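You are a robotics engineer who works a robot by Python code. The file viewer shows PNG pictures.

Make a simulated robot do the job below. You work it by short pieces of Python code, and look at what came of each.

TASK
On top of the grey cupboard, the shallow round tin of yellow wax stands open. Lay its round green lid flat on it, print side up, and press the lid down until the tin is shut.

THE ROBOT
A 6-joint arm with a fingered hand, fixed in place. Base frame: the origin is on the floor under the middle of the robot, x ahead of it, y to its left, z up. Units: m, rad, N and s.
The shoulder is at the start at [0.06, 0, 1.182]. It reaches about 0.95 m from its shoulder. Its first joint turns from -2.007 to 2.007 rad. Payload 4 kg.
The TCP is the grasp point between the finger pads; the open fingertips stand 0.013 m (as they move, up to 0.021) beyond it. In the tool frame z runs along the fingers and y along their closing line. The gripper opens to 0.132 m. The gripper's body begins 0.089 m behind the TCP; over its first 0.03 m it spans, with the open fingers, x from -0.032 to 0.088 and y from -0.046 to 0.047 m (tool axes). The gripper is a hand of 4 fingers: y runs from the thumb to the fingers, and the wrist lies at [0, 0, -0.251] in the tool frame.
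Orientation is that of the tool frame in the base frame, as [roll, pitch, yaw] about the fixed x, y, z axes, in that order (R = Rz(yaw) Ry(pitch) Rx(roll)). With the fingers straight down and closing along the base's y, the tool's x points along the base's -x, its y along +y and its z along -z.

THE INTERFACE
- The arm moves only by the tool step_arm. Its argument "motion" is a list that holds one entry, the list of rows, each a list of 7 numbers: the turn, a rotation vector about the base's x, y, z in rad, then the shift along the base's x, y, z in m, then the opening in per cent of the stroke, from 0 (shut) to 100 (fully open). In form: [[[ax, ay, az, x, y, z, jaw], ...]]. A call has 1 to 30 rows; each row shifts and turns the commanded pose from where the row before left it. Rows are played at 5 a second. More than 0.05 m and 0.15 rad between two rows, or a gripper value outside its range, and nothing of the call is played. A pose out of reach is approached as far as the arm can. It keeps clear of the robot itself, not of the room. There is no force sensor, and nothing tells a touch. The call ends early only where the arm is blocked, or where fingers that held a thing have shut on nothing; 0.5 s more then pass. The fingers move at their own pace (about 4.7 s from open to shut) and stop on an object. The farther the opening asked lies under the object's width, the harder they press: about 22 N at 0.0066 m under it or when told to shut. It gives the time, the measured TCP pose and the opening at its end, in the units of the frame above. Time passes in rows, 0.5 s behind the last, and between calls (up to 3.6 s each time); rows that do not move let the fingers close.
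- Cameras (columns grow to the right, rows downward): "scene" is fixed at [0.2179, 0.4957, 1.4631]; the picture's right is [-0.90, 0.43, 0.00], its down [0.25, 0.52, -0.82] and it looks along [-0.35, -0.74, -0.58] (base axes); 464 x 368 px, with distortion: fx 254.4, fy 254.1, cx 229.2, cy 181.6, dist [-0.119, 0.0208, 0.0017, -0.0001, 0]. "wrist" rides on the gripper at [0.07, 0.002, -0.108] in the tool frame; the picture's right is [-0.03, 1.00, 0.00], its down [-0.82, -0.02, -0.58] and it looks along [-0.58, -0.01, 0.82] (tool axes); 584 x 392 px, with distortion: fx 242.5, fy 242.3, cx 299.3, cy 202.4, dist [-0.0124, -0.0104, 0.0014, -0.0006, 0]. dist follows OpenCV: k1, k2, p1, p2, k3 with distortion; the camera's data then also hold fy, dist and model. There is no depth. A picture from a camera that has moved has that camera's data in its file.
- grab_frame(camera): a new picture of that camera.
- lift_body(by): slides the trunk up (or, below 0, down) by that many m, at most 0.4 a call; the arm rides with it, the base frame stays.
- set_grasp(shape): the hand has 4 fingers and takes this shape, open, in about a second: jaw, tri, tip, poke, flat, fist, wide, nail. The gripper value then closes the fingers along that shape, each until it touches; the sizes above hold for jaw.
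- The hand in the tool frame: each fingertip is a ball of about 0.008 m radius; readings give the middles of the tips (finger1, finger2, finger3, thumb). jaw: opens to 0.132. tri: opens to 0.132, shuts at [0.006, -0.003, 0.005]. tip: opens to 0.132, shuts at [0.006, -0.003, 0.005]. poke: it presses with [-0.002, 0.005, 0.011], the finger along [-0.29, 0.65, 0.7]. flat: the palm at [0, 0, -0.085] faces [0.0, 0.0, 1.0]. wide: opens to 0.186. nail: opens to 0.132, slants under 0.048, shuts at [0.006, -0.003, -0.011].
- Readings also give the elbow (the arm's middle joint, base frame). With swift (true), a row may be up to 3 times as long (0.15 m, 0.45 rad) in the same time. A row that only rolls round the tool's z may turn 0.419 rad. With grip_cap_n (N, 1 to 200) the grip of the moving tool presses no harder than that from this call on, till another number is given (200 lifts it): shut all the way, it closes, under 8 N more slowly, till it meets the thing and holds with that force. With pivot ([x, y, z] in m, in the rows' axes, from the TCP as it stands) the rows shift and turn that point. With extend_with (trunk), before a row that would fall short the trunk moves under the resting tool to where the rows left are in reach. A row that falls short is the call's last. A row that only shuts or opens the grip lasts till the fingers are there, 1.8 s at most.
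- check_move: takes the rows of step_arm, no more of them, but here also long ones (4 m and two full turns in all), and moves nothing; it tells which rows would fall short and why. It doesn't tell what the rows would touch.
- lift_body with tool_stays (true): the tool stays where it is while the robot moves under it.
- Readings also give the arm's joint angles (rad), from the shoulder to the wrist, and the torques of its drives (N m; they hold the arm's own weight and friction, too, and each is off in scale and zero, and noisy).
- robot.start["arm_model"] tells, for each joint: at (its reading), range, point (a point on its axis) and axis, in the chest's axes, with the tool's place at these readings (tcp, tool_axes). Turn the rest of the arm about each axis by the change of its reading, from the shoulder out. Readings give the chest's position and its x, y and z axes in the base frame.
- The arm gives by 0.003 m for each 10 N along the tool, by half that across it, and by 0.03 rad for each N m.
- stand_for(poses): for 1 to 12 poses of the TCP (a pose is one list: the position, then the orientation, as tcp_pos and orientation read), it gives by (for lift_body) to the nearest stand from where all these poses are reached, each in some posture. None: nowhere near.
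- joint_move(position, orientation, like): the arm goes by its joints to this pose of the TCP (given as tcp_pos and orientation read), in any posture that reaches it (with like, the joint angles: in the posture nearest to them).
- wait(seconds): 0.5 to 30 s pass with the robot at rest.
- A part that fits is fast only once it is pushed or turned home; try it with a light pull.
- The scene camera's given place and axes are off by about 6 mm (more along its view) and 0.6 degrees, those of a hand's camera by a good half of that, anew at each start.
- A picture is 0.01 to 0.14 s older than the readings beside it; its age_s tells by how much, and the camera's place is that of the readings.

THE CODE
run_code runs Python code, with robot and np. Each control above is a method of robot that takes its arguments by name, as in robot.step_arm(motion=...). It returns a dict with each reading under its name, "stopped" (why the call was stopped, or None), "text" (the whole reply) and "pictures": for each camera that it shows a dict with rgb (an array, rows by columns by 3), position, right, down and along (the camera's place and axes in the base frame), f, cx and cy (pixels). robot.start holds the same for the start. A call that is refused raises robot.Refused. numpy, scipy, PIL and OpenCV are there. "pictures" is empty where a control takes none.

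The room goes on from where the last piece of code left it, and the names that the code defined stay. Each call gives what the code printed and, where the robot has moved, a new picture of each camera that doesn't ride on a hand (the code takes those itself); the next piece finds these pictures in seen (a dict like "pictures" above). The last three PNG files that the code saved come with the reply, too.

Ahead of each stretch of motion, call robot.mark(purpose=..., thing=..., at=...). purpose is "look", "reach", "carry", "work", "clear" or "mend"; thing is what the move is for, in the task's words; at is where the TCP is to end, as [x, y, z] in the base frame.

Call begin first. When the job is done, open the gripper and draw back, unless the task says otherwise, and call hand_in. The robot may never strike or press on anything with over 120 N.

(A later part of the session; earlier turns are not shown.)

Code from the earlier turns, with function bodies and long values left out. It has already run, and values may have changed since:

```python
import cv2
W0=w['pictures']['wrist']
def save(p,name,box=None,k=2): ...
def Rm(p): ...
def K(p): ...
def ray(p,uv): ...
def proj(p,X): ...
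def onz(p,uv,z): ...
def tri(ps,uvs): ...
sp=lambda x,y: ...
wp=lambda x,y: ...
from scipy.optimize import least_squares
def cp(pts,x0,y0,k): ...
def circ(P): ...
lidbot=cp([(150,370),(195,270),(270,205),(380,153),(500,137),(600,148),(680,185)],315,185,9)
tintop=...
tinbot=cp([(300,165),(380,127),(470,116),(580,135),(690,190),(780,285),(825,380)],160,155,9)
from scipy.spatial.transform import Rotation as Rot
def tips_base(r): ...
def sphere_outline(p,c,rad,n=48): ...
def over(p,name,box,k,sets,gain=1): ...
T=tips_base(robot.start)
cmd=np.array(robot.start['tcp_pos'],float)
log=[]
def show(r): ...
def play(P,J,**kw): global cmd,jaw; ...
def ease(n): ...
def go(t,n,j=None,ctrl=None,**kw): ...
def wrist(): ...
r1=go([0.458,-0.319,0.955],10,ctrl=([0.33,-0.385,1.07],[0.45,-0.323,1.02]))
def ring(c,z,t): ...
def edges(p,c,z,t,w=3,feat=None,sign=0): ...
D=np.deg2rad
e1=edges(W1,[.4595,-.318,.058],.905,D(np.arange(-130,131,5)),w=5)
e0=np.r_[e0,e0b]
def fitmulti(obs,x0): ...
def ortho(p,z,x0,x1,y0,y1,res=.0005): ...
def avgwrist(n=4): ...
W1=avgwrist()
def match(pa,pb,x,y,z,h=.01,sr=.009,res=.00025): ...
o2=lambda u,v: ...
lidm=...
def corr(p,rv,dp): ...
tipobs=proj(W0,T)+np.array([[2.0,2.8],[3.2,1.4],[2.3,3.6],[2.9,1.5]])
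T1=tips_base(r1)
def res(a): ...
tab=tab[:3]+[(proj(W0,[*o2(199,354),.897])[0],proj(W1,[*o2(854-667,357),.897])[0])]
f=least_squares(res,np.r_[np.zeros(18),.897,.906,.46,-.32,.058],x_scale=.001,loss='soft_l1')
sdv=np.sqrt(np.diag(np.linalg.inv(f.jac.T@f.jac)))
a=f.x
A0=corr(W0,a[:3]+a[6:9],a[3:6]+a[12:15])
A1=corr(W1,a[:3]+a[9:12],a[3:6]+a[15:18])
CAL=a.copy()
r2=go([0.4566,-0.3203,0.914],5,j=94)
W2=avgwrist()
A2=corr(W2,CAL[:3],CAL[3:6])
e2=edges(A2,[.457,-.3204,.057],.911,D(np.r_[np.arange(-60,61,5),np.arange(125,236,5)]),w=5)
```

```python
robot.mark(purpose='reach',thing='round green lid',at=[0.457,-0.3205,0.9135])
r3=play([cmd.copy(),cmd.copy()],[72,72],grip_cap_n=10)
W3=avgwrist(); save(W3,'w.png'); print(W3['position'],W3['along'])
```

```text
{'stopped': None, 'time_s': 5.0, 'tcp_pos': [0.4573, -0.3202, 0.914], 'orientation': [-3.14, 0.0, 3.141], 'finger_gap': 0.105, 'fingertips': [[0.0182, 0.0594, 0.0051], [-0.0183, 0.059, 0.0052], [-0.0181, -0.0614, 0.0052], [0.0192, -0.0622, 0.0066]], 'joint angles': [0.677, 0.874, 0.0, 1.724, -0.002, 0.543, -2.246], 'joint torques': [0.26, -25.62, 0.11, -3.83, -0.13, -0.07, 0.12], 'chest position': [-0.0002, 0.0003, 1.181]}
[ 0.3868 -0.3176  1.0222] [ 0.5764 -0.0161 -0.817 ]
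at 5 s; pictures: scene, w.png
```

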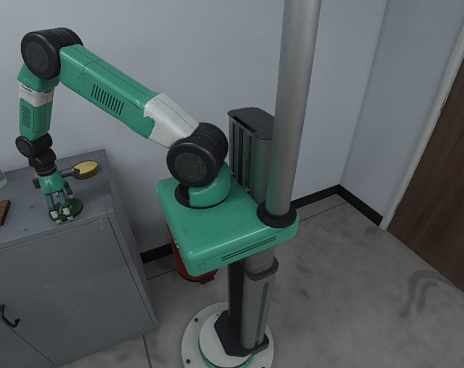

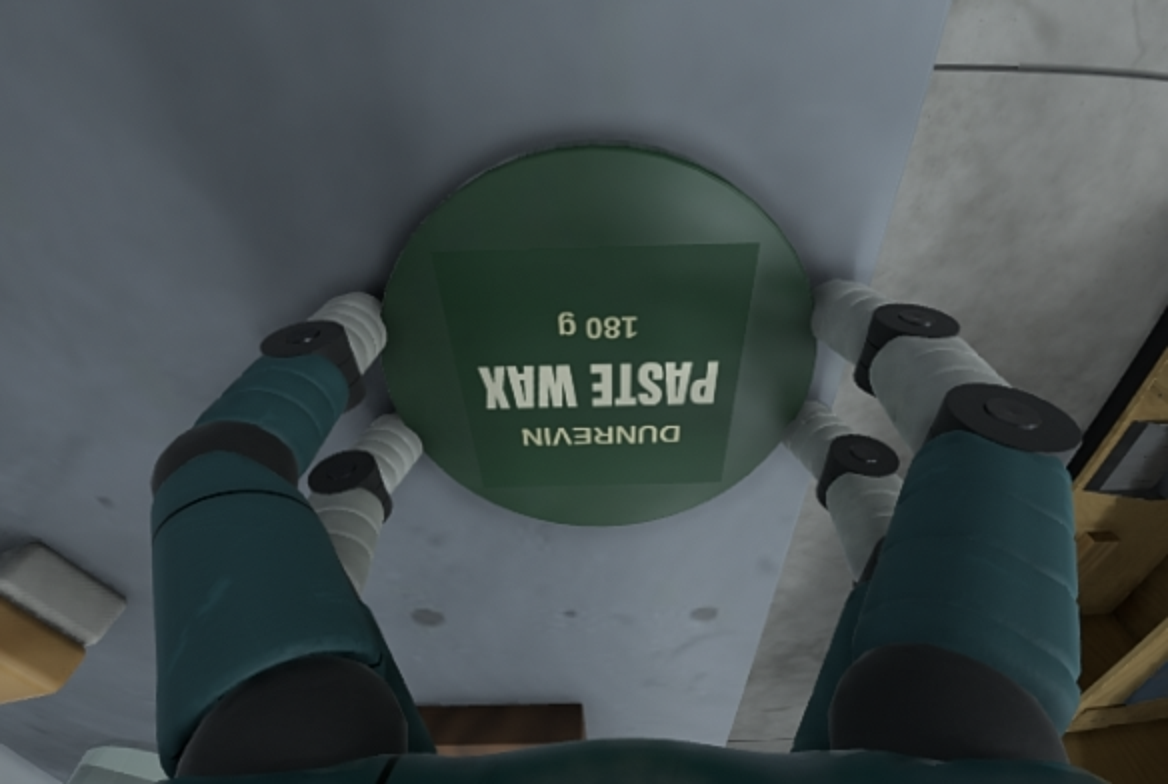

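```python
A3=corr(W3,CAL[:3],CAL[3:6]);t=D(np.arange(0,360,4));sets=[]
for tcp,col in [((.405,-.47,.975),'red'),((.41,-.44,.97),'yellow'),((.415,-.5,.97),'cyan')]:
    q=corr(A3,np.zeros(3),np.array(tcp)-cmd);sets.append((proj(q,ring([.391,-.553,.055],.929,t)),col))
over(W3,'a.png',(0,0,584,392),2,sets)
```

```text
at 5 s; pictures: a.png
```

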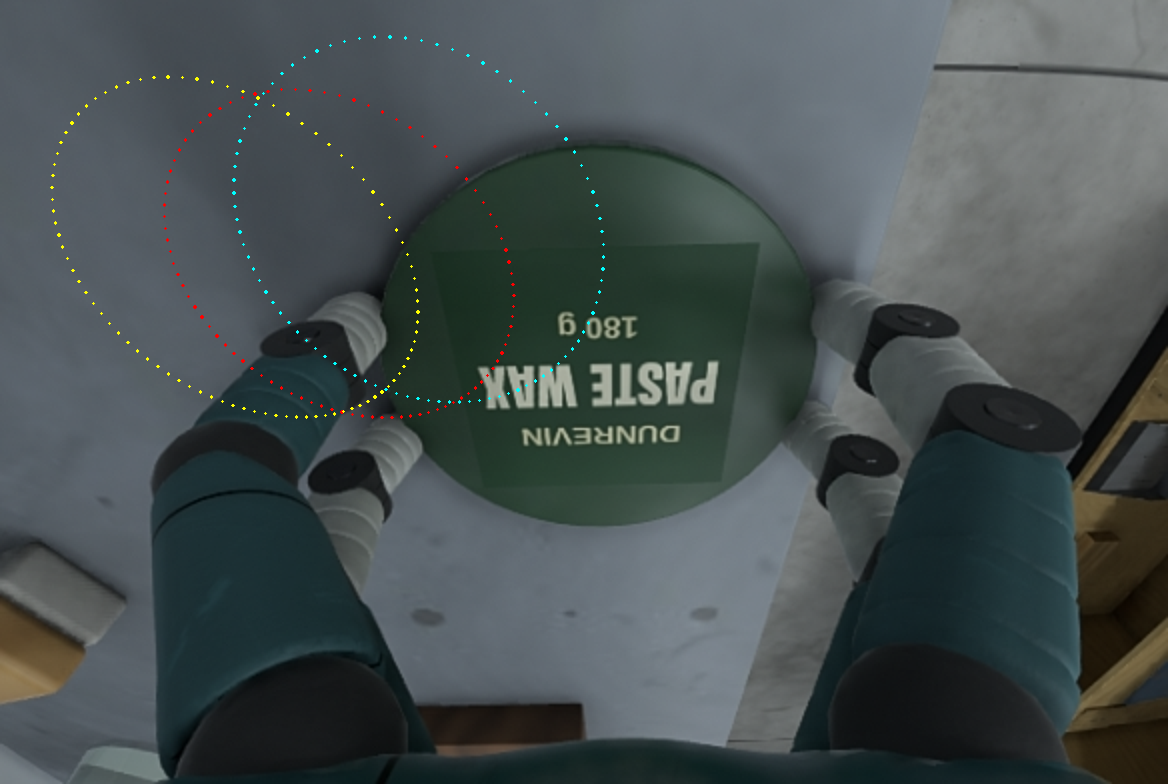

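```python
robot.mark(purpose='carry',thing='round green lid',at=[0.391,-0.553,0.942])
r4=go([0.412,-0.475,0.968],10,ctrl=([0.4566,-0.3203,0.97],[0.44,-0.38,0.972]))
W4=avgwrist(); save(W4,'w.png'); print(W4['position'],W4['along'])
```

```text
{'stopped': None, 'time_s': 7.4, 'tcp_pos': [0.4114, -0.4739, 0.9675], 'orientation': [3.14, 0.0, 3.141], 'finger_gap': 0.1052, 'fingertips': [[0.0182, 0.0594, 0.0051], [-0.0181, 0.0593, 0.006], [-0.0181, -0.0614, 0.0052], [0.0188, -0.0616, 0.006]], 'joint angles': [0.935, 0.939, 0.0, 1.325, 0.002, 0.878, -2.506], 'joint torques': [0.53, -28.34, -0.26, -5.27, -0.16, -0.14, 0.17], 'chest position': [-0.0001, 0.0003, 1.181]}
[ 0.3413 -0.4727  1.0748] [ 0.5781 -0.0141 -0.8158]
at 7 s; pictures: scene, w.png
```

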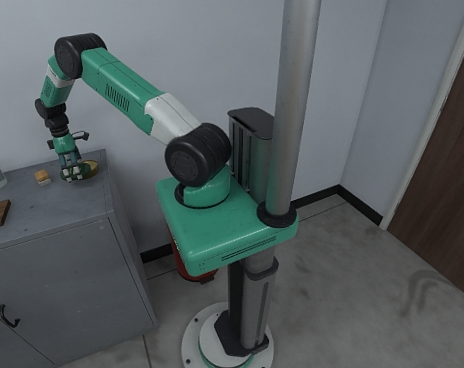

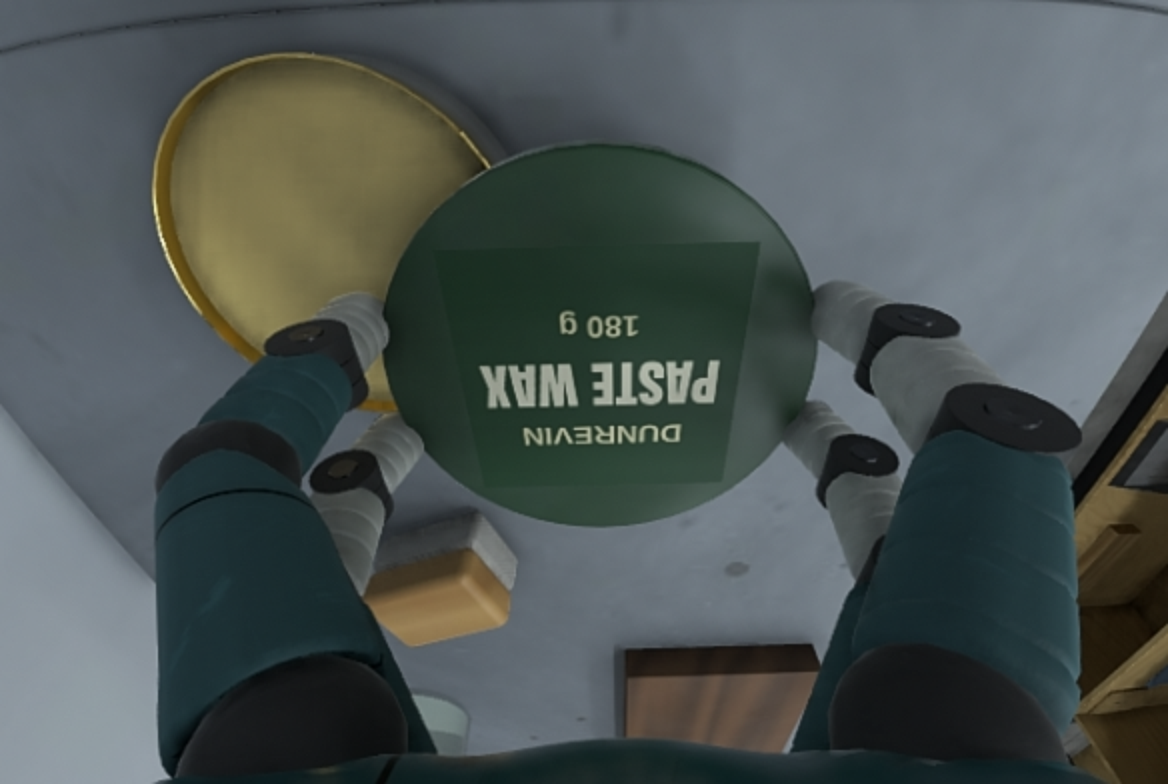

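```python
A4=corr(W4,CAL[:3],CAL[3:6])
yel=np.array([1,.5,-1.5])
t4=D(np.r_[np.arange(128,318,4),[-5,-2,1]])
te4=edges(A4,[.391,-.553,.055],.929,t4,w=6,feat=yel,sign=-1)
c,_=circ(onz(A4,te4,.929));te4=edges(A4,c,.929,t4,w=2,feat=yel,sign=-1)
te0=edges(A0,[.391,-.553,.055],.929,D(np.arange(-30,255,6)),w=2,feat=yel,sign=-1)
for z in (.926,.928,.930,.932):print(z,circ(onz(A4,te4,z)),circ(onz(A0,te0,z)))
tl=D(np.r_[np.arange(-62,63,4),[86,90,94,-86,-90,-94],np.arange(120,150,4),np.arange(212,242,4)])
le4=edges(A4,[.4115,-.475,.057],.9655,tl,w=4,feat=np.array([-.5,1,-.5]),sign=-1)
for z in (.964,.965,.966,.967):print('lid',z,circ(onz(A4,le4,z)))
over(W4,'a.png',(65,15,265,215),5,[(te4,'red')],1.3);over(W4,'b.png',(180,60,420,275),4,[(le4,'red')],1.5);over(W0,'c.png',(160,155,270,250),8,[(te0,'red')])
```

```text
0.926 (array([ 0.3899, -0.5528,  0.0557]), np.float64(0.0002605919229523195)) (array([ 0.3928, -0.5544,  0.0551]), np.float64(0.00036549336361459426))
0.928 (array([ 0.3892, -0.5517,  0.055 ]), np.float64(0.0002570041311933341)) (array([ 0.3913, -0.5534,  0.0547]), np.float64(0.0003628128551289844))
0.93 (array([ 0.3886, -0.5507,  0.0542]), np.float64(0.0002534184198226443)) (array([ 0.3897, -0.5525,  0.0543]), np.float64(0.0003601332198596644))
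0.932 (array([ 0.3879, -0.5496,  0.0535]), np.float64(0.0002498347327588062)) (array([ 0.3882, -0.5516,  0.0539]), np.float64(0.0003574544039701691))
lid 0.964 (array([ 0.4113, -0.475 ,  0.0573]), np.float64(0.0005408077952244378))
lid 0.965 (array([ 0.4107, -0.475 ,  0.0568]), np.float64(0.0005358670692590821))
lid 0.966 (array([ 0.41  , -0.475 ,  0.0563]), np.float64(0.0005309261875936394))
lid 0.967 (array([ 0.4094, -0.475 ,  0.0557]), np.float64(0.0005259851458794742))
at 7 s; pictures: a.png, b.png, c.png
```

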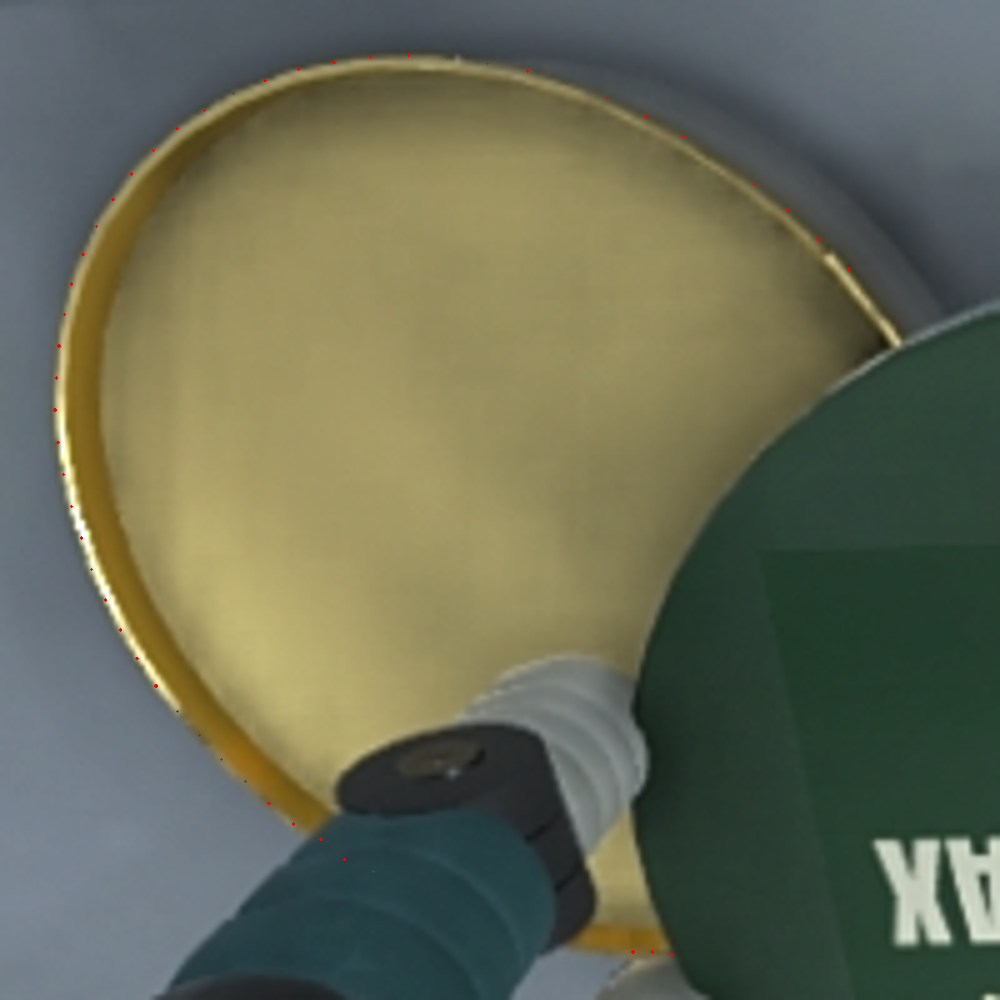

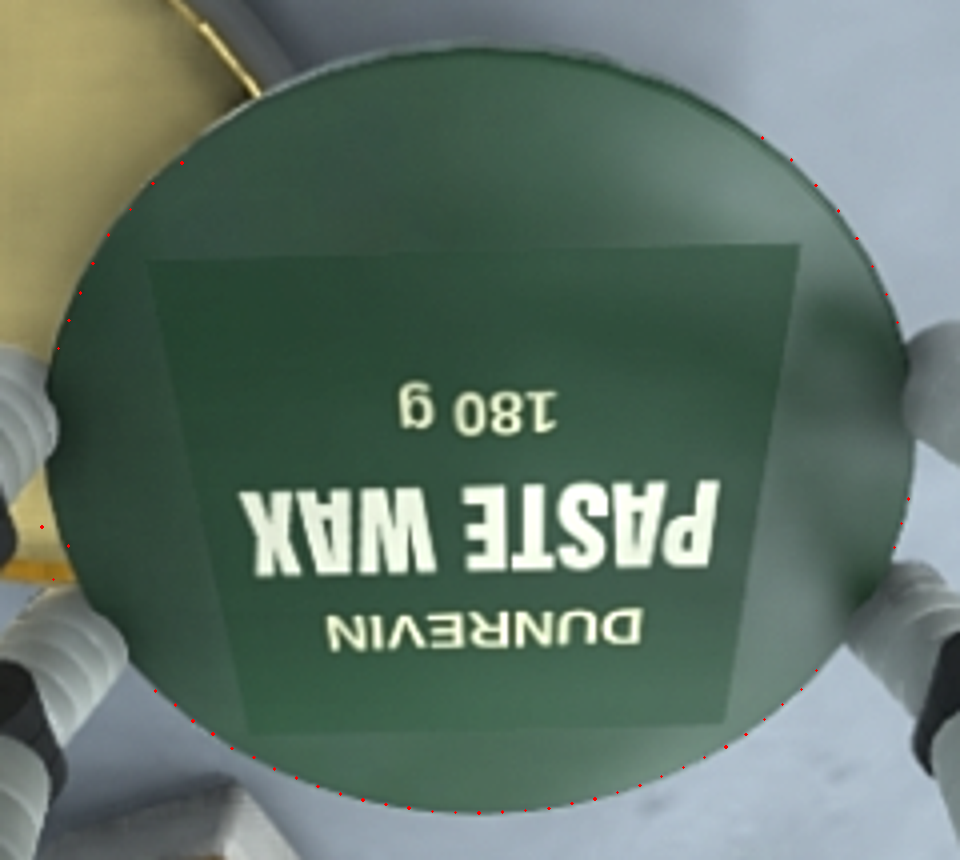

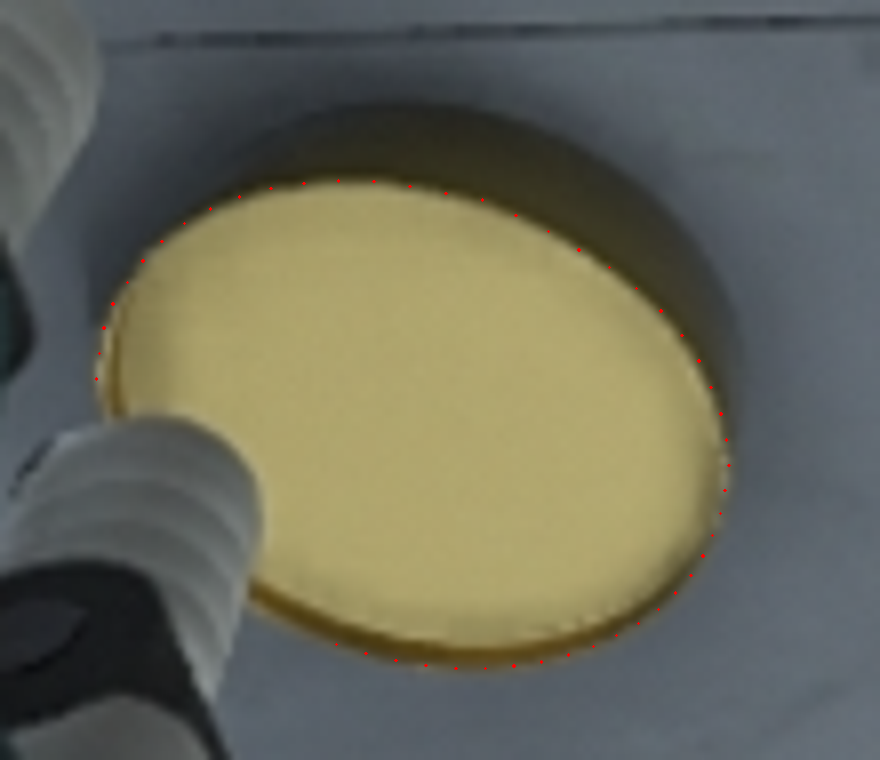

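```python
Ws=[W0,W1,W2,W3,W4];rs=[robot.start,r1,r2,r3,r4];cs=[np.array(robot.start['tcp_pos'])]+[l[0] for l in log]
for p,r,c in zip(Ws,rs,cs):print(p['position']-c,np.array(r['tcp_pos'])-c,Rot.from_matrix(Rm(p).T@Rm(W0)).as_rotvec())
off=np.mean([p['position']-r['tcp_pos'] for p,r in zip(Ws,rs)],0);Rbar={k:np.mean([p[k] for p in Ws],0) for k in('right','down','along')}
def nom(p,r,c):
    q=dict(p);q.update(Rbar);q['position']=.25*p['position']+.25*(np.array(r['tcp_pos'])+off)+.5*(c+off+[0,0,-.0005]);return q
N=[nom(*x) for x in zip(Ws,rs,cs)];C=[corr(n,CAL[:3],CAL[3:6]) for n in N]
def m2(i,j,x,y,z,h=.009,sr=.004,res=.0002):
    pa,pb=C[i],C[j]
    A=ortho(pa,z,x-h,x+h-1e-9,y-h,y+h-1e-9,res).astype(np.float32).mean(2);B=ortho(pb,z,x-h-sr,x+h+sr-1e-9,y-h-sr,y+h+sr-1e-9,res).astype(np.float32).mean(2)
    A=cv2.GaussianBlur(A,(0,0),3)-cv2.GaussianBlur(A,(0,0),40);B=cv2.GaussianBlur(B,(0,0),3)-cv2.GaussianBlur(B,(0,0),40)
    m=cv2.matchTemplate(B,A,cv2.TM_CCOEFF_NORMED);d=np.array(np.unravel_index(m.argmax(),m.shape))*res-sr
    print(i,j,round(x,3),round(y,3),d,round(float(m.max()),2))
    return [(i,j,proj(pa,[x,y,z])[0],proj(pb,[x+d[0],y+d[1],z])[0])] if m.max()>.7 and abs(d).max()<sr*.95 else []
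P=[onz(C[0],u,.901)[0] for u,v in tab];P.append(onz(C[4],wp(591,16),.901)[0])
MT=sum([m2(0,j,*P[k]) for j,k in[(1,0),(1,1),(1,2),(2,0),(2,1),(2,2),(2,3),(4,0),(4,4)]],[])
ML=sum([m2(i,j,x,y,.911) for i,j in[(0,1),(1,2)] for x,y in[(.465,-.343),(.465,-.298),(.446,-.32),(.479,-.336),(.479,-.303)]],[])
e2=edges(C[2],[.457,-.3204,.057],.911,D(np.r_[np.arange(-56,57,4),np.arange(116,146,4),np.arange(216,246,4)]),w=4,feat=np.array([-.5,1,-.5]),sign=-1)
def cams(a): return [corr(N[i],a[:3]+a[6+6*i:9+6*i],a[3:6]+a[9+6*i:12+6*i]) for i in range(5)]
def res2(a):
    V=cams(a);zt=a[36];l=a[37:41];t_=a[41:45];h=a[45:48]
    r=[a[:3]/.006,a[3:6]/.003,(a[6:36].reshape(5,6)/[.001,.001,.001,.0004,.0004,.0004]).ravel()]
    for M,z in((MT,zt),(ML,l[3])):
        for i,j,u,v in M:r.append((proj(V[i],onz(V[j],v,z))[0]-u)/.25)
    cr=lambda v,e,c,s:(np.hypot(*(onz(v,e,c[3])[:,:2]-c[:2]).T)-c[2])/s
    r+=[cr(V[0],e0,l,.0012),cr(V[1],e1,l,.0005),cr(V[2],e2,l,.0004),cr(V[0],te0,t_,.001),cr(V[4],te4,t_,.0004),cr(V[4],le4,np.array([h[0],h[1],l[2],h[2]]),.0004)]
    r.append(((proj(V[0],T)-tipobs)/1.5).ravel());r.append(((proj(V[1],T1)-tipobs)/1.5).ravel())
    return np.concatenate(r)
f=least_squares(res2,np.r_[CAL[:6],np.zeros(30),.901,.457,-.3204,.057,.911,.389,-.551,.0545,.93,.4107,-.475,.965],x_scale=.001,loss='soft_l1')
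B=f.x;sdv=np.sqrt(np.diag(np.linalg.inv(f.jac.T@f.jac)));print(B[:6],sdv[:6],B[6:36].reshape(5,6),B[36:],sdv[36:],sep='\n');print('shift',B[41:43]-B[45:47],'target',cmd[:2]+B[41:43]-B[45:47])
```

```text
[-0.0699  0.0024  0.1083] [0. 0. 0.] [0. 0. 0.]
[-0.0694  0.0012  0.1074] [ 0.0008 -0.0003 -0.0006] [-0.0003 -0.0019 -0.0028]
[-0.0692  0.0042  0.1071] [-0.0001  0.0001 -0.0011] [ 0.0012 -0.0003 -0.0016]
[-0.0698  0.0027  0.1082] [0.0007 0.0001 0.    ] [-0.0011  0.0009 -0.0018]
[-0.0707  0.0023  0.1068] [-0.0006  0.0011 -0.0005] [ 0.0015 -0.0013 -0.0021]
0 1 0.583 -0.401 [0.0012 0.0006] 0.99
0 1 0.585 -0.279 [0.0012 0.001 ] 0.99
0 1 0.583 -0.337 [0.0014 0.001 ] 0.96
0 2 0.583 -0.401 [0.0006 0.0008] 0.98
0 2 0.585 -0.279 [0.     0.0012] 0.98
0 2 0.583 -0.337 [0.0006 0.0012] 0.95
0 2 0.508 -0.5 [0.0006 0.0002] 0.94
0 4 0.583 -0.401 [0.0006 0.0012] 0.98
0 4 0.329 -0.475 [0.    0.002] 0.59
0 1 0.465 -0.343 [0.0004 0.0004] 0.9
0 1 0.465 -0.298 [0.0002 0.0006] 0.92
0 1 0.446 -0.32 [0.0004 0.0006] 0.89
0 1 0.479 -0.336 [0.     0.0002] 0.89
0 1 0.479 -0.303 [0.     0.0006] 0.9
1 2 0.465 -0.343 [-0.0004  0.0002] 0.99
1 2 0.465 -0.298 [-0.0004  0.    ] 0.98
1 2 0.446 -0.32 [-0.0004  0.    ] 0.96
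1 2 0.479 -0.336 [-0.0004  0.0002] 0.98
1 2 0.479 -0.303 [-0.0004  0.0002] 0.98
[ 0.013  -0.003  -0.0016 -0.0013 -0.0029 -0.0006]
[0.0019 0.0024 0.0022 0.0005 0.0005 0.0006]
[[-0.0003 -0.0014  0.0001  0.0001 -0.0001  0.    ]
 [-0.0002  0.0007  0.0004 -0.0001  0.0001 -0.0001]
 [ 0.0006 -0.0002 -0.0002  0.0001  0.0002  0.0002]
 [-0.      0.     -0.      0.     -0.      0.    ]
 [ 0.0002  0.0004 -0.0003 -0.0001 -0.0003 -0.0001]]
[ 0.9008  0.4561 -0.3201  0.0568  0.9119  0.3886 -0.5513  0.054   0.9304
  0.411  -0.4756  0.9653]
[0.0008 0.0006 0.0004 0.0002 0.0008 0.0008 0.0006 0.0003 0.0011 0.0007
 0.0005 0.0008]
shift [-0.0223 -0.0757] target [ 0.3897 -0.5507]
at 7 s; pictures: none, as the robot has not moved
```

```python
robot.mark(purpose='carry',thing='round green lid',at=[0.3897,-0.5507,0.939])
r5=go([0.3898,-0.5507,0.949],6,ctrl=([0.402,-0.51,0.966],[0.3898,-0.5507,0.966]))
W5=avgwrist(6); save(W5,'w.png'); print(W5['position'],W5['along'])
V5=corr(nom(W5,r5,cmd),B[:3],B[3:6]);TIN=B[41:45].copy()
t=D(np.arange(100,262,6))
over(W5,'a.png',(180,45,420,175),5,[(proj(V5,ring(TIN,.9008,t)),'red'),(proj(V5,ring(TIN,TIN[3],t)),'yellow')],1.8)
over(W5,'b.png',(180,45,420,175),5,[],1.8)
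```

```text
{'stopped': None, 'time_s': 9.1, 'tcp_pos': [0.3908, -0.5506, 0.947], 'orientation': [-3.141, 0.0, 3.141], 'finger_gap': 0.1052, 'fingertips': [[0.0182, 0.0594, 0.0051], [-0.0181, 0.0593, 0.006], [-0.0181, -0.0614, 0.0052], [0.0188, -0.0616, 0.006]], 'joint angles': [1.028, 1.11, 0.0, 1.002, 0.0, 1.03, -2.599], 'joint torques': [0.52, -31.31, 0.05, -5.34, -0.17, -0.22, 0.12], 'chest position': [-0.0001, 0.0002, 1.181]}
[ 0.3206 -0.5481  1.0556] [ 0.576  -0.0142 -0.8173]
at 9 s; pictures: scene, w.png, a.png, b.png
```

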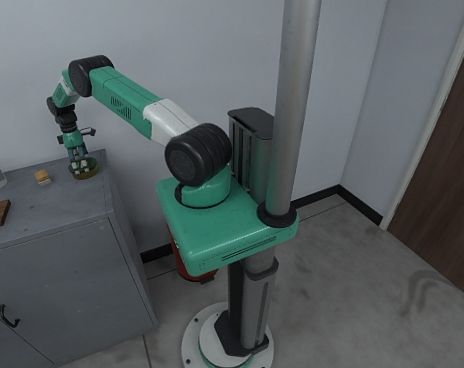

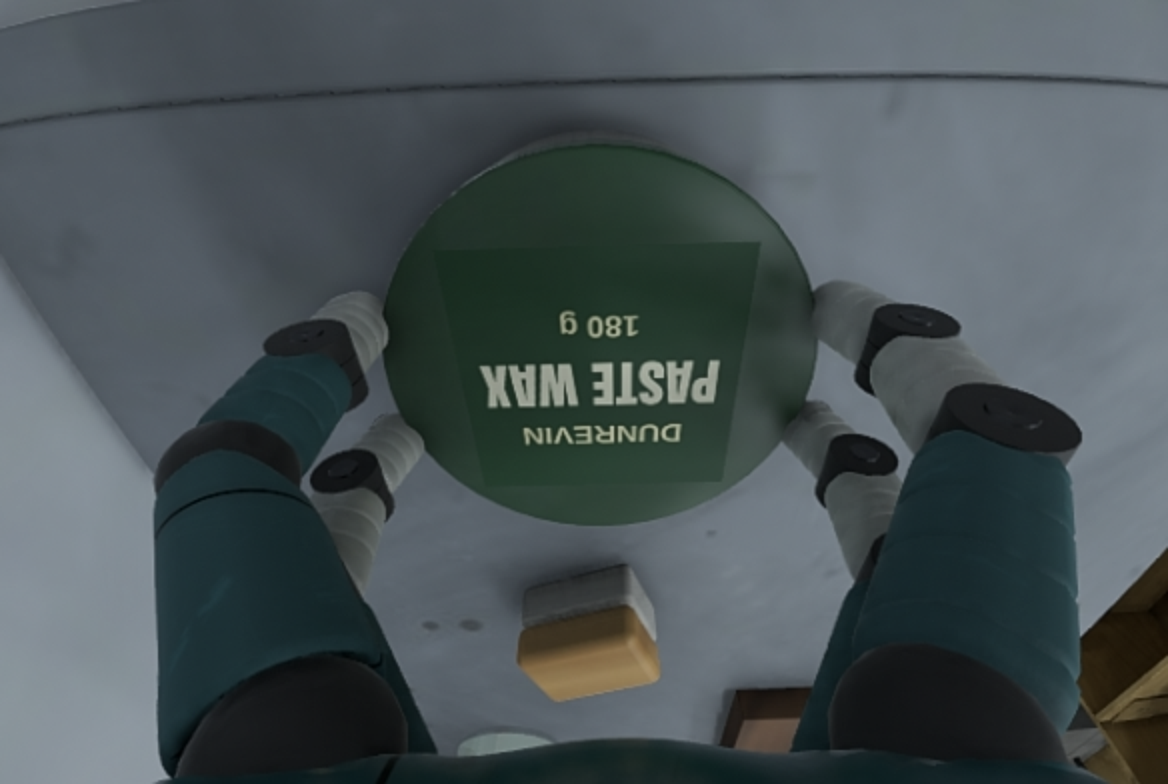

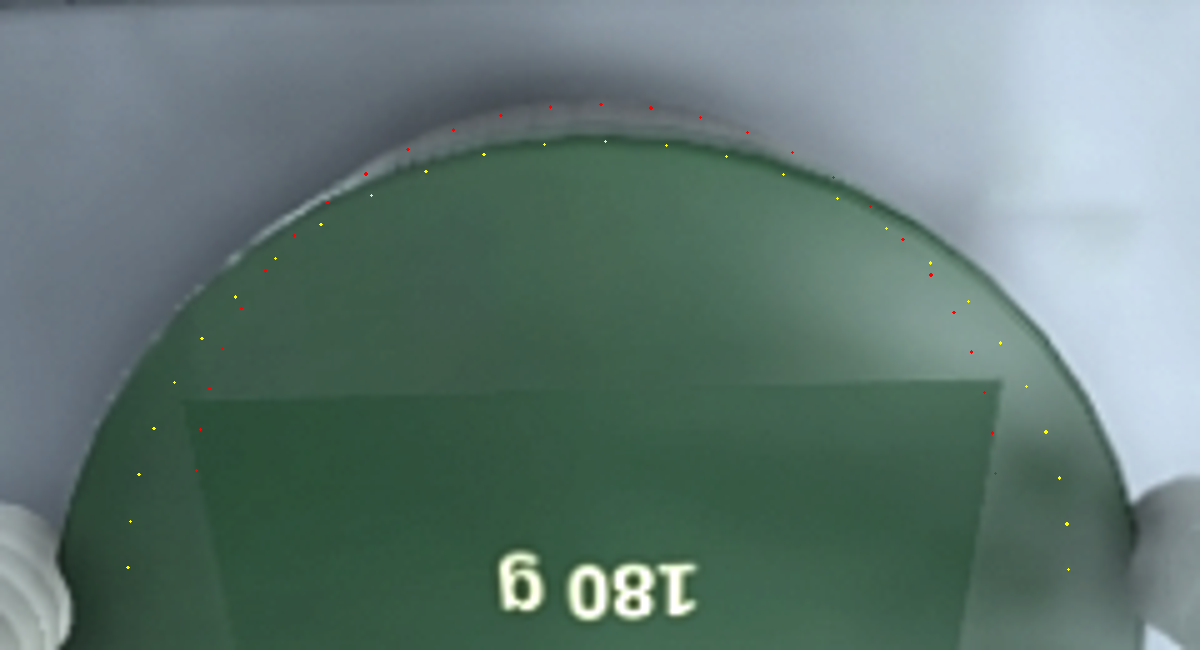

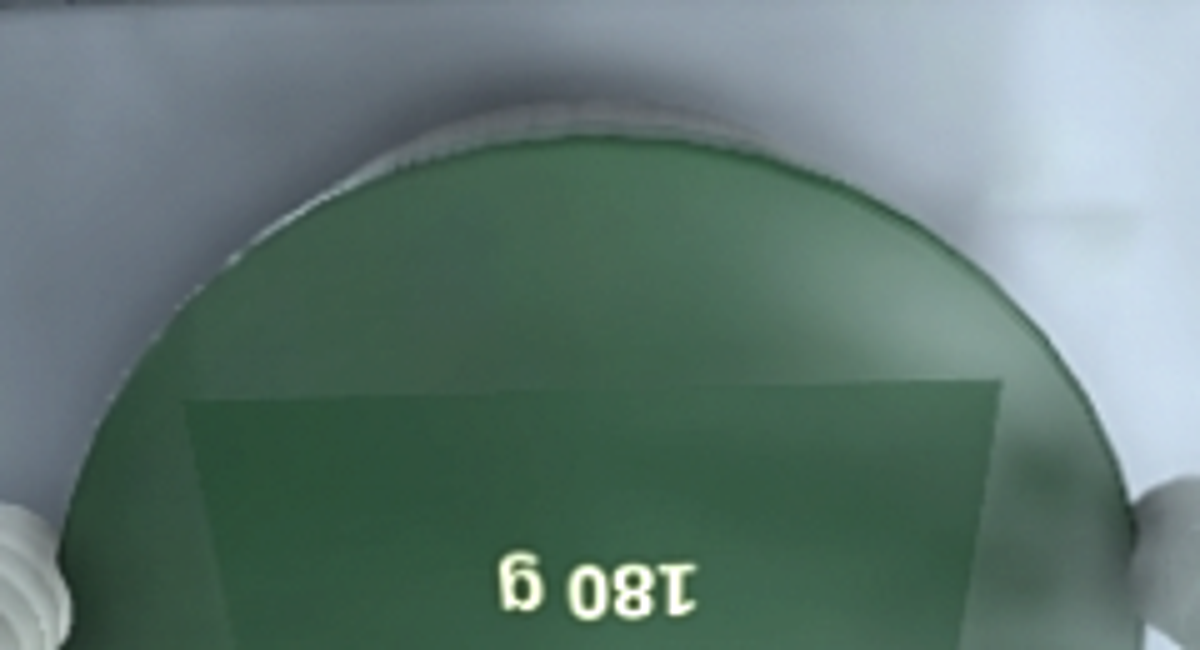

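```python
C=cams(B)+[V5]
for i,uv in[(0,wp(711,533)),(2,wp(711,533)),(0,wp(470,625)),(0,wp(430,625)),(0,wp(893,102)),(4,wp(893,104)),(4,wp(795,176))]:
    X=onz(V5,uv,.9008)[0];m2(i,5,*X,h=.006)
t=D(np.arange(150,212,3));eb=edges(V5,TIN,.9008,t,w=2,feat=np.ones(3),sign=-1)
Pb=onz(V5,eb,.9008);print((np.hypot(*(Pb[:,:2]-TIN[:2]).T)-TIN[2]).round(4))
le5=edges(V5,[.3895,-.5513,.0568],.9457,D(np.r_[np.arange(-54,55,4),np.arange(120,150,4),np.arange(226,246,4)]),w=4,feat=np.array([-.5,1,-.5]),sign=-1)
for z in (.945,.946):print(z,circ(onz(V5,le5,z)))
print(TIN)
S5=seen['scene'];save(S5,'s1.png',(55,135,115,190),14)
```

```text
0 5 0.507 -0.5 [-0.0004 -0.0004] 0.97
2 5 0.507 -0.5 [-0.0006 -0.0006] 0.99
0 5 0.582 -0.631 [-0.0008 -0.0006] 0.99
0 5 0.581 -0.654 [-0.001 -0.002] 0.92
0 5 0.329 -0.468 [-0.0006 -0.0002] 0.98
4 5 0.329 -0.468 [-0.001  -0.0006] 0.98
4 5 0.348 -0.492 [-0.0026 -0.001 ] 0.76
[ 0.001   0.001   0.001   0.0001 -0.0002 -0.0002 -0.0003 -0.0003 -0.0006
  0.0001 -0.      0.0002  0.0004  0.0004  0.0005  0.0006  0.0006  0.0006
  0.0007  0.0008  0.0008]
0.945 (array([ 0.3901, -0.5512,  0.0574]), np.float64(0.000155250368418874))
0.946 (array([ 0.3894, -0.5512,  0.0569]), np.float64(0.0001538383952956349))
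[ 0.3886 -0.5513  0.054   0.9304]
at 9 s; pictures: s1.png
```

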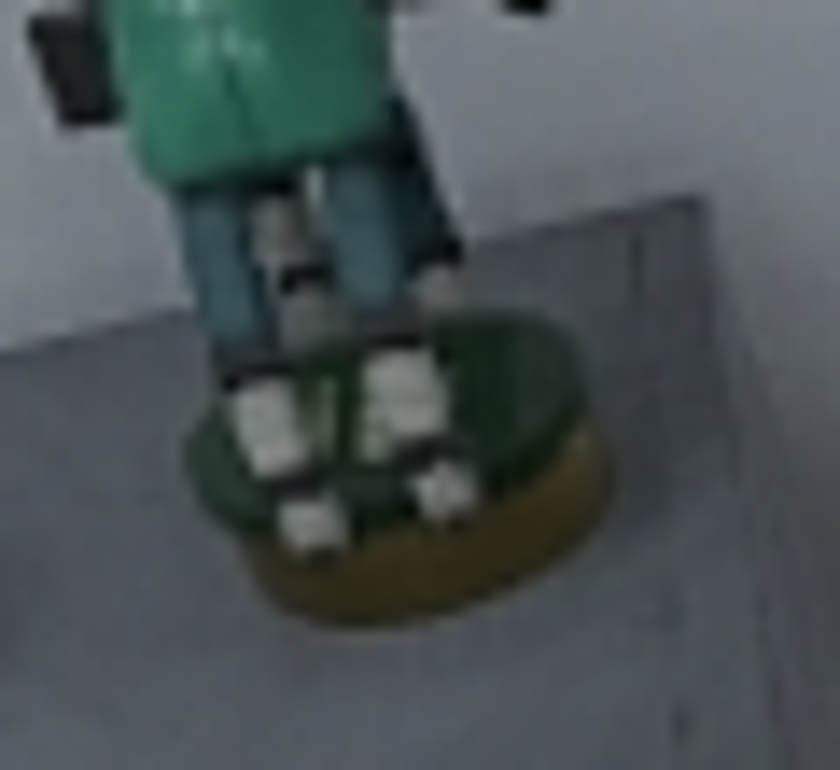

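```python
robot.mark(purpose='carry',thing='round green lid',at=[0.3885,-0.5513,0.939])
r6=play([np.array([0.3885,-0.5513,z]) for z in (0.947,0.944,0.941,0.939)],[72]*4)
W6=avgwrist(6); save(W6,'w.png'); print(W6['position'],W6['along'])
V6=corr(W6,B[:3],B[3:6])
def lidfit(V,z0,t=None,w=4,c0=(.3886,-.5513)):
    t=D(np.r_[np.arange(-54,55,4),np.arange(120,150,4),np.arange(226,246,4)]) if t is None else t
    e=edges(V,[*c0,.0568],z0,t,w=w,feat=np.array([-.5,1,-.5]),sign=-1)
    f=least_squares(lambda a:(np.hypot(*(onz(V,e,a[2])[:,:2]-a[:2]).T)-.0569)/.0003,[*c0,z0],loss='soft_l1',x_scale=.001);return f.x,np.std(f.fun)*.0003,e
print(lidfit(V6,.936)[:2])
S6=robot.grab_frame(camera='scene')['pictures']['scene'];save(S6,'s1.png',(55,135,115,190),14)
```

```text
{'stopped': None, 'time_s': 10.2, 'tcp_pos': [0.389, -0.551, 0.9371], 'orientation': [-3.141, 0.0, 3.141], 'finger_gap': 0.1053, 'fingertips': [[0.0182, 0.0594, 0.0051], [-0.0181, 0.0593, 0.006], [-0.0181, -0.0614, 0.0052], [0.0188, -0.0616, 0.006]], 'joint angles': [1.033, 1.124, 0.0, 1.004, 0.0, 1.014, -2.604], 'joint torques': [0.21, -30.36, 0.11, -5.43, -0.08, -0.2, 0.09], 'chest position': [-0.0002, 0.0002, 1.181]}
[ 0.3183 -0.5489  1.046 ] [ 0.5767 -0.0149 -0.8168]
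(array([ 0.3874, -0.5518,  0.9359]), np.float64(0.00014206980483771615))
at 10 s; pictures: scene, w.png, s1.png
```

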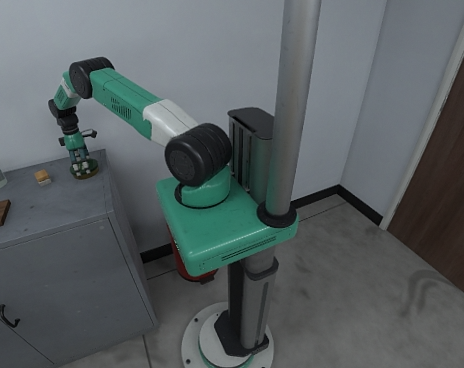

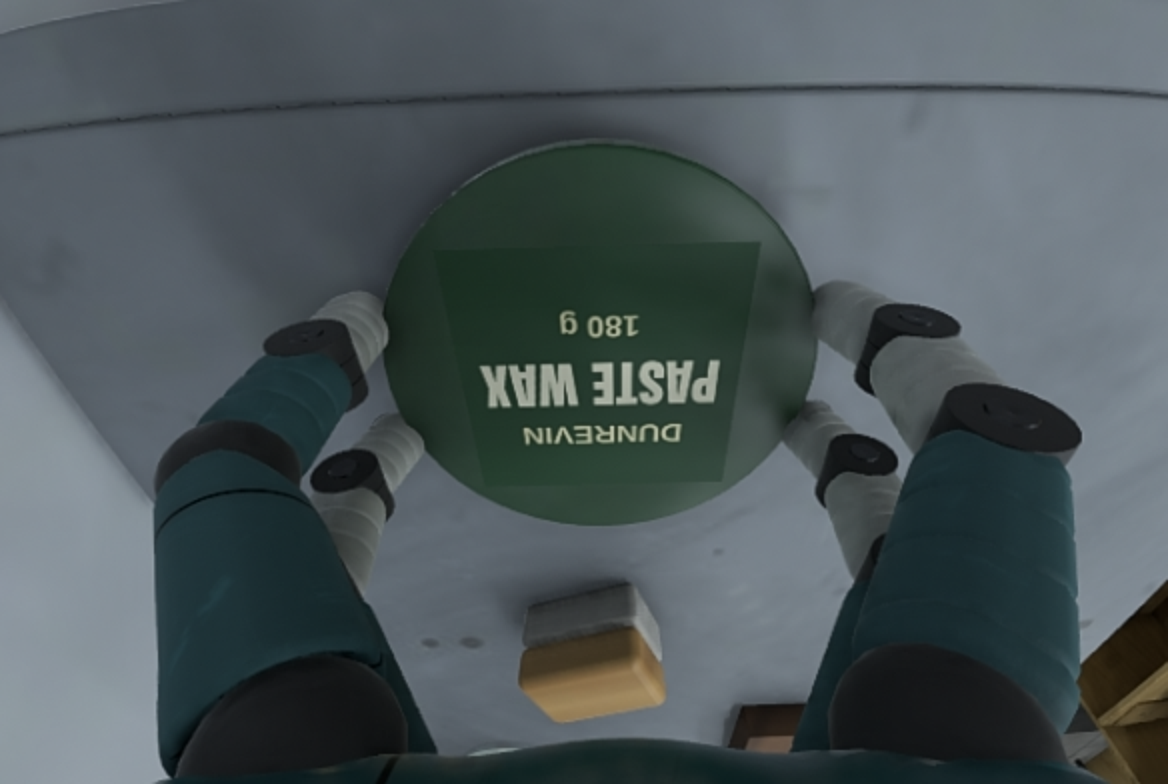

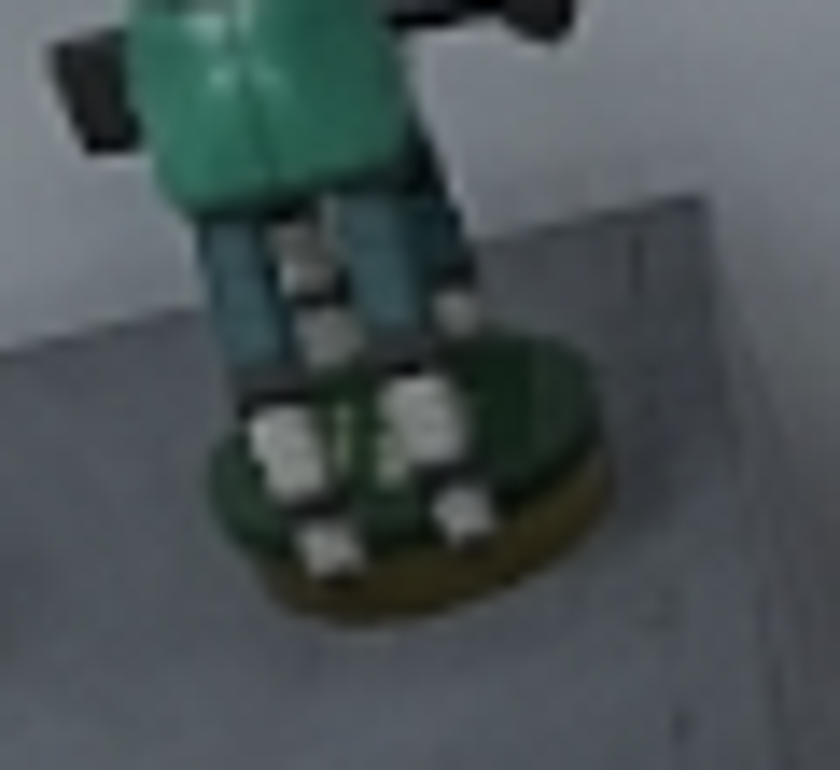

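```python
robot.mark(purpose='carry',thing='round green lid',at=[0.3885,-0.5513,0.935])
r7=play([np.array([0.3885,-0.5513,z]) for z in (0.937,0.935)],[72]*2)
W7=avgwrist(6); save(W7,'w.png'); print(W7['position'],W7['along'])
V7=corr(W7,B[:3],B[3:6]);print(lidfit(V7,.934)[:2])
S7=robot.grab_frame(camera='scene')['pictures']['scene'];save(S7,'s1.png',(55,135,115,190),14)
```

```text
{'stopped': None, 'time_s': 10.8, 'tcp_pos': [0.3895, -0.5522, 0.9376], 'orientation': [-3.14, -0.001, 3.141], 'finger_gap': 0.1053, 'fingertips': [[0.0182, 0.0594, 0.0051], [-0.0181, 0.0593, 0.006], [-0.0181, -0.0614, 0.0052], [0.0188, -0.0616, 0.006]], 'joint angles': [1.031, 1.126, 0.0, 1.007, -0.002, 1.005, -2.602], 'joint torques': [0.37, -25.88, -0.08, -4.7, 0.01, -0.19, 0.04], 'chest position': [-0.0006, 0.0007, 1.1811]}
[ 0.3191 -0.5487  1.045 ] [ 0.5783 -0.0165 -0.8157]
(array([ 0.3882, -0.552 ,  0.935 ]), np.float64(0.00011704839206335492))
at 11 s; pictures: scene, w.png, s1.png
```

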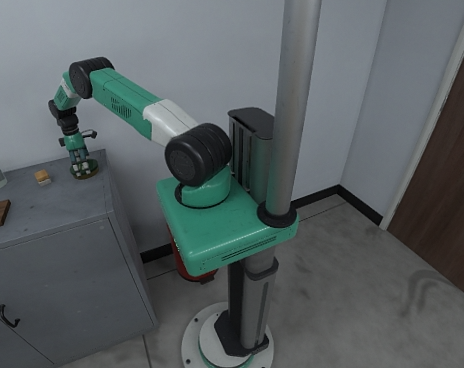

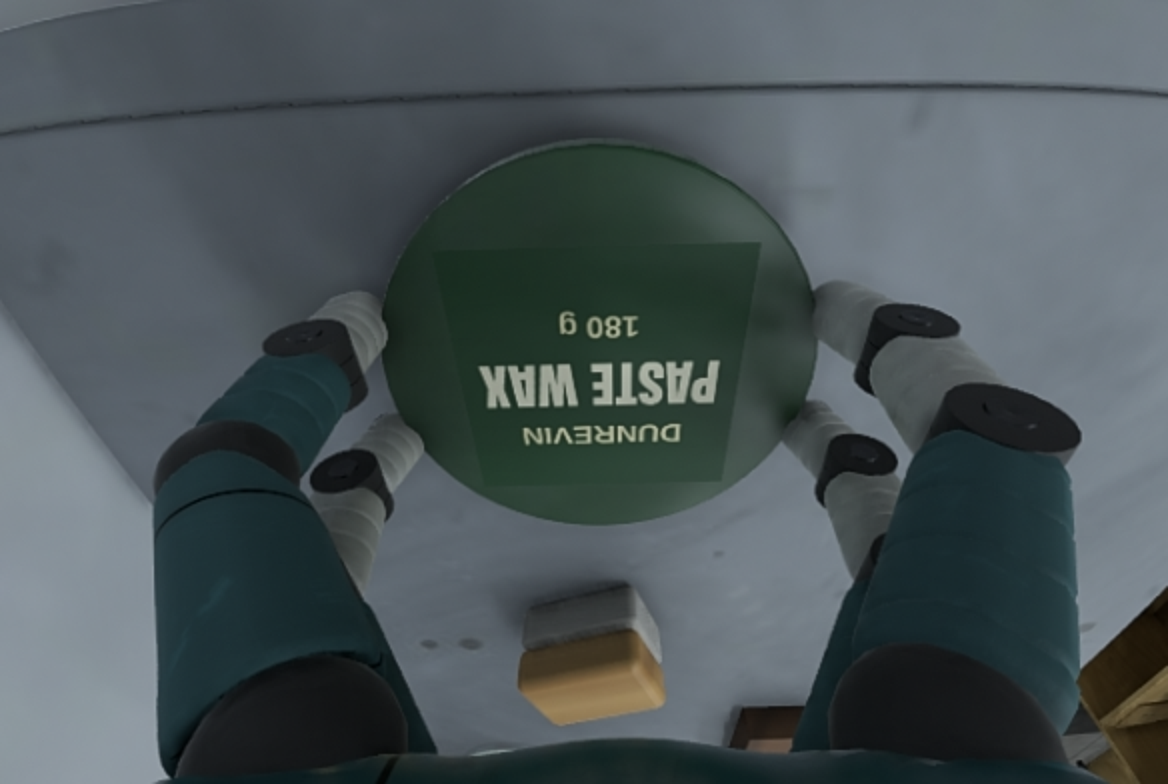

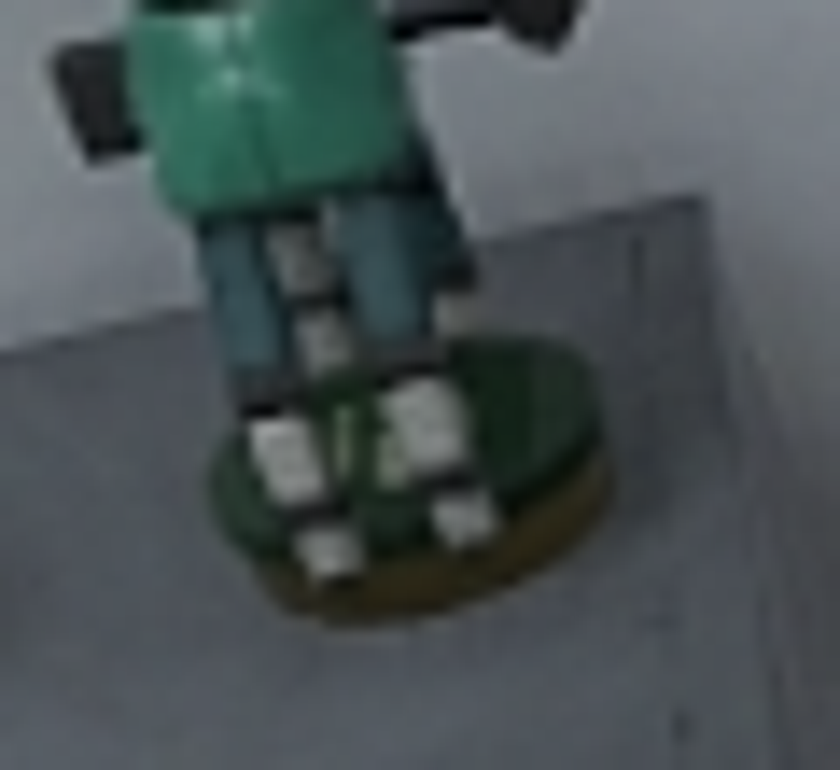

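```python
xy=lambda z:np.array([0.3885,-0.5513,z])
robot.mark(purpose='clear',thing='round green lid',at=[0.3885,-0.5513,0.96])
r8=play([xy(.938),xy(.938),xy(.938),xy(.946),xy(.956),xy(.96)],[86,93,93,93,93,88])
W8=avgwrist(6);V8=corr(W8,B[:3],B[3:6]);print(lidfit(V8,.935)[:2]);save(W8,'w0.png')
robot.mark(purpose='reach',thing='round green lid',at=[0.3878,-0.5515,0.955])
xy=lambda z:np.array([0.3878,-0.5515,z])
r9=go(xy(.955),11,j=40,grip_cap_n=200)
W9=avgwrist(6);save(W9,'w.png')
```

```text
{'stopped': None, 'time_s': 13.0, 'tcp_pos': [0.3876, -0.5504, 0.9586], 'orientation': [3.141, -0.001, 3.141], 'finger_gap': 0.117, 'fingertips': [[0.0175, 0.0627, 0.0057], [-0.0179, 0.0648, 0.0065], [-0.0183, -0.0634, 0.0067], [0.0192, -0.0644, 0.0067]], 'joint angles': [1.033, 1.091, 0.0, 1.005, 0.0, 1.045, -2.604], 'joint torques': [0.82, -29.98, 0.03, -5.96, -0.15, -0.08, 0.11], 'chest position': [-0.0002, 0.0003, 1.181]}
(array([ 0.3881, -0.553 ,  0.9355]), np.float64(0.00011368925189674561))
{'stopped': None, 'time_s': 18.4, 'tcp_pos': [0.3887, -0.5506, 0.9549], 'orientation': [3.141, -0.001, 3.141], 'finger_gap': 0.0533, 'fingertips': [[0.0179, 0.0346, 0.0049], [-0.0185, 0.0347, 0.0049], [-0.0177, -0.0352, 0.0059], [0.0188, -0.0352, 0.0064]], 'joint angles': [1.033, 1.098, 0.0, 1.007, 0.0, 1.037, -2.604], 'joint torques': [0.37, -30.11, 0.05, -5.81, -0.1, -0.12, 0.07], 'chest position': [-0.0002, 0.0003, 1.181]}
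at 18 s; pictures: scene, w0.png, w.png
```

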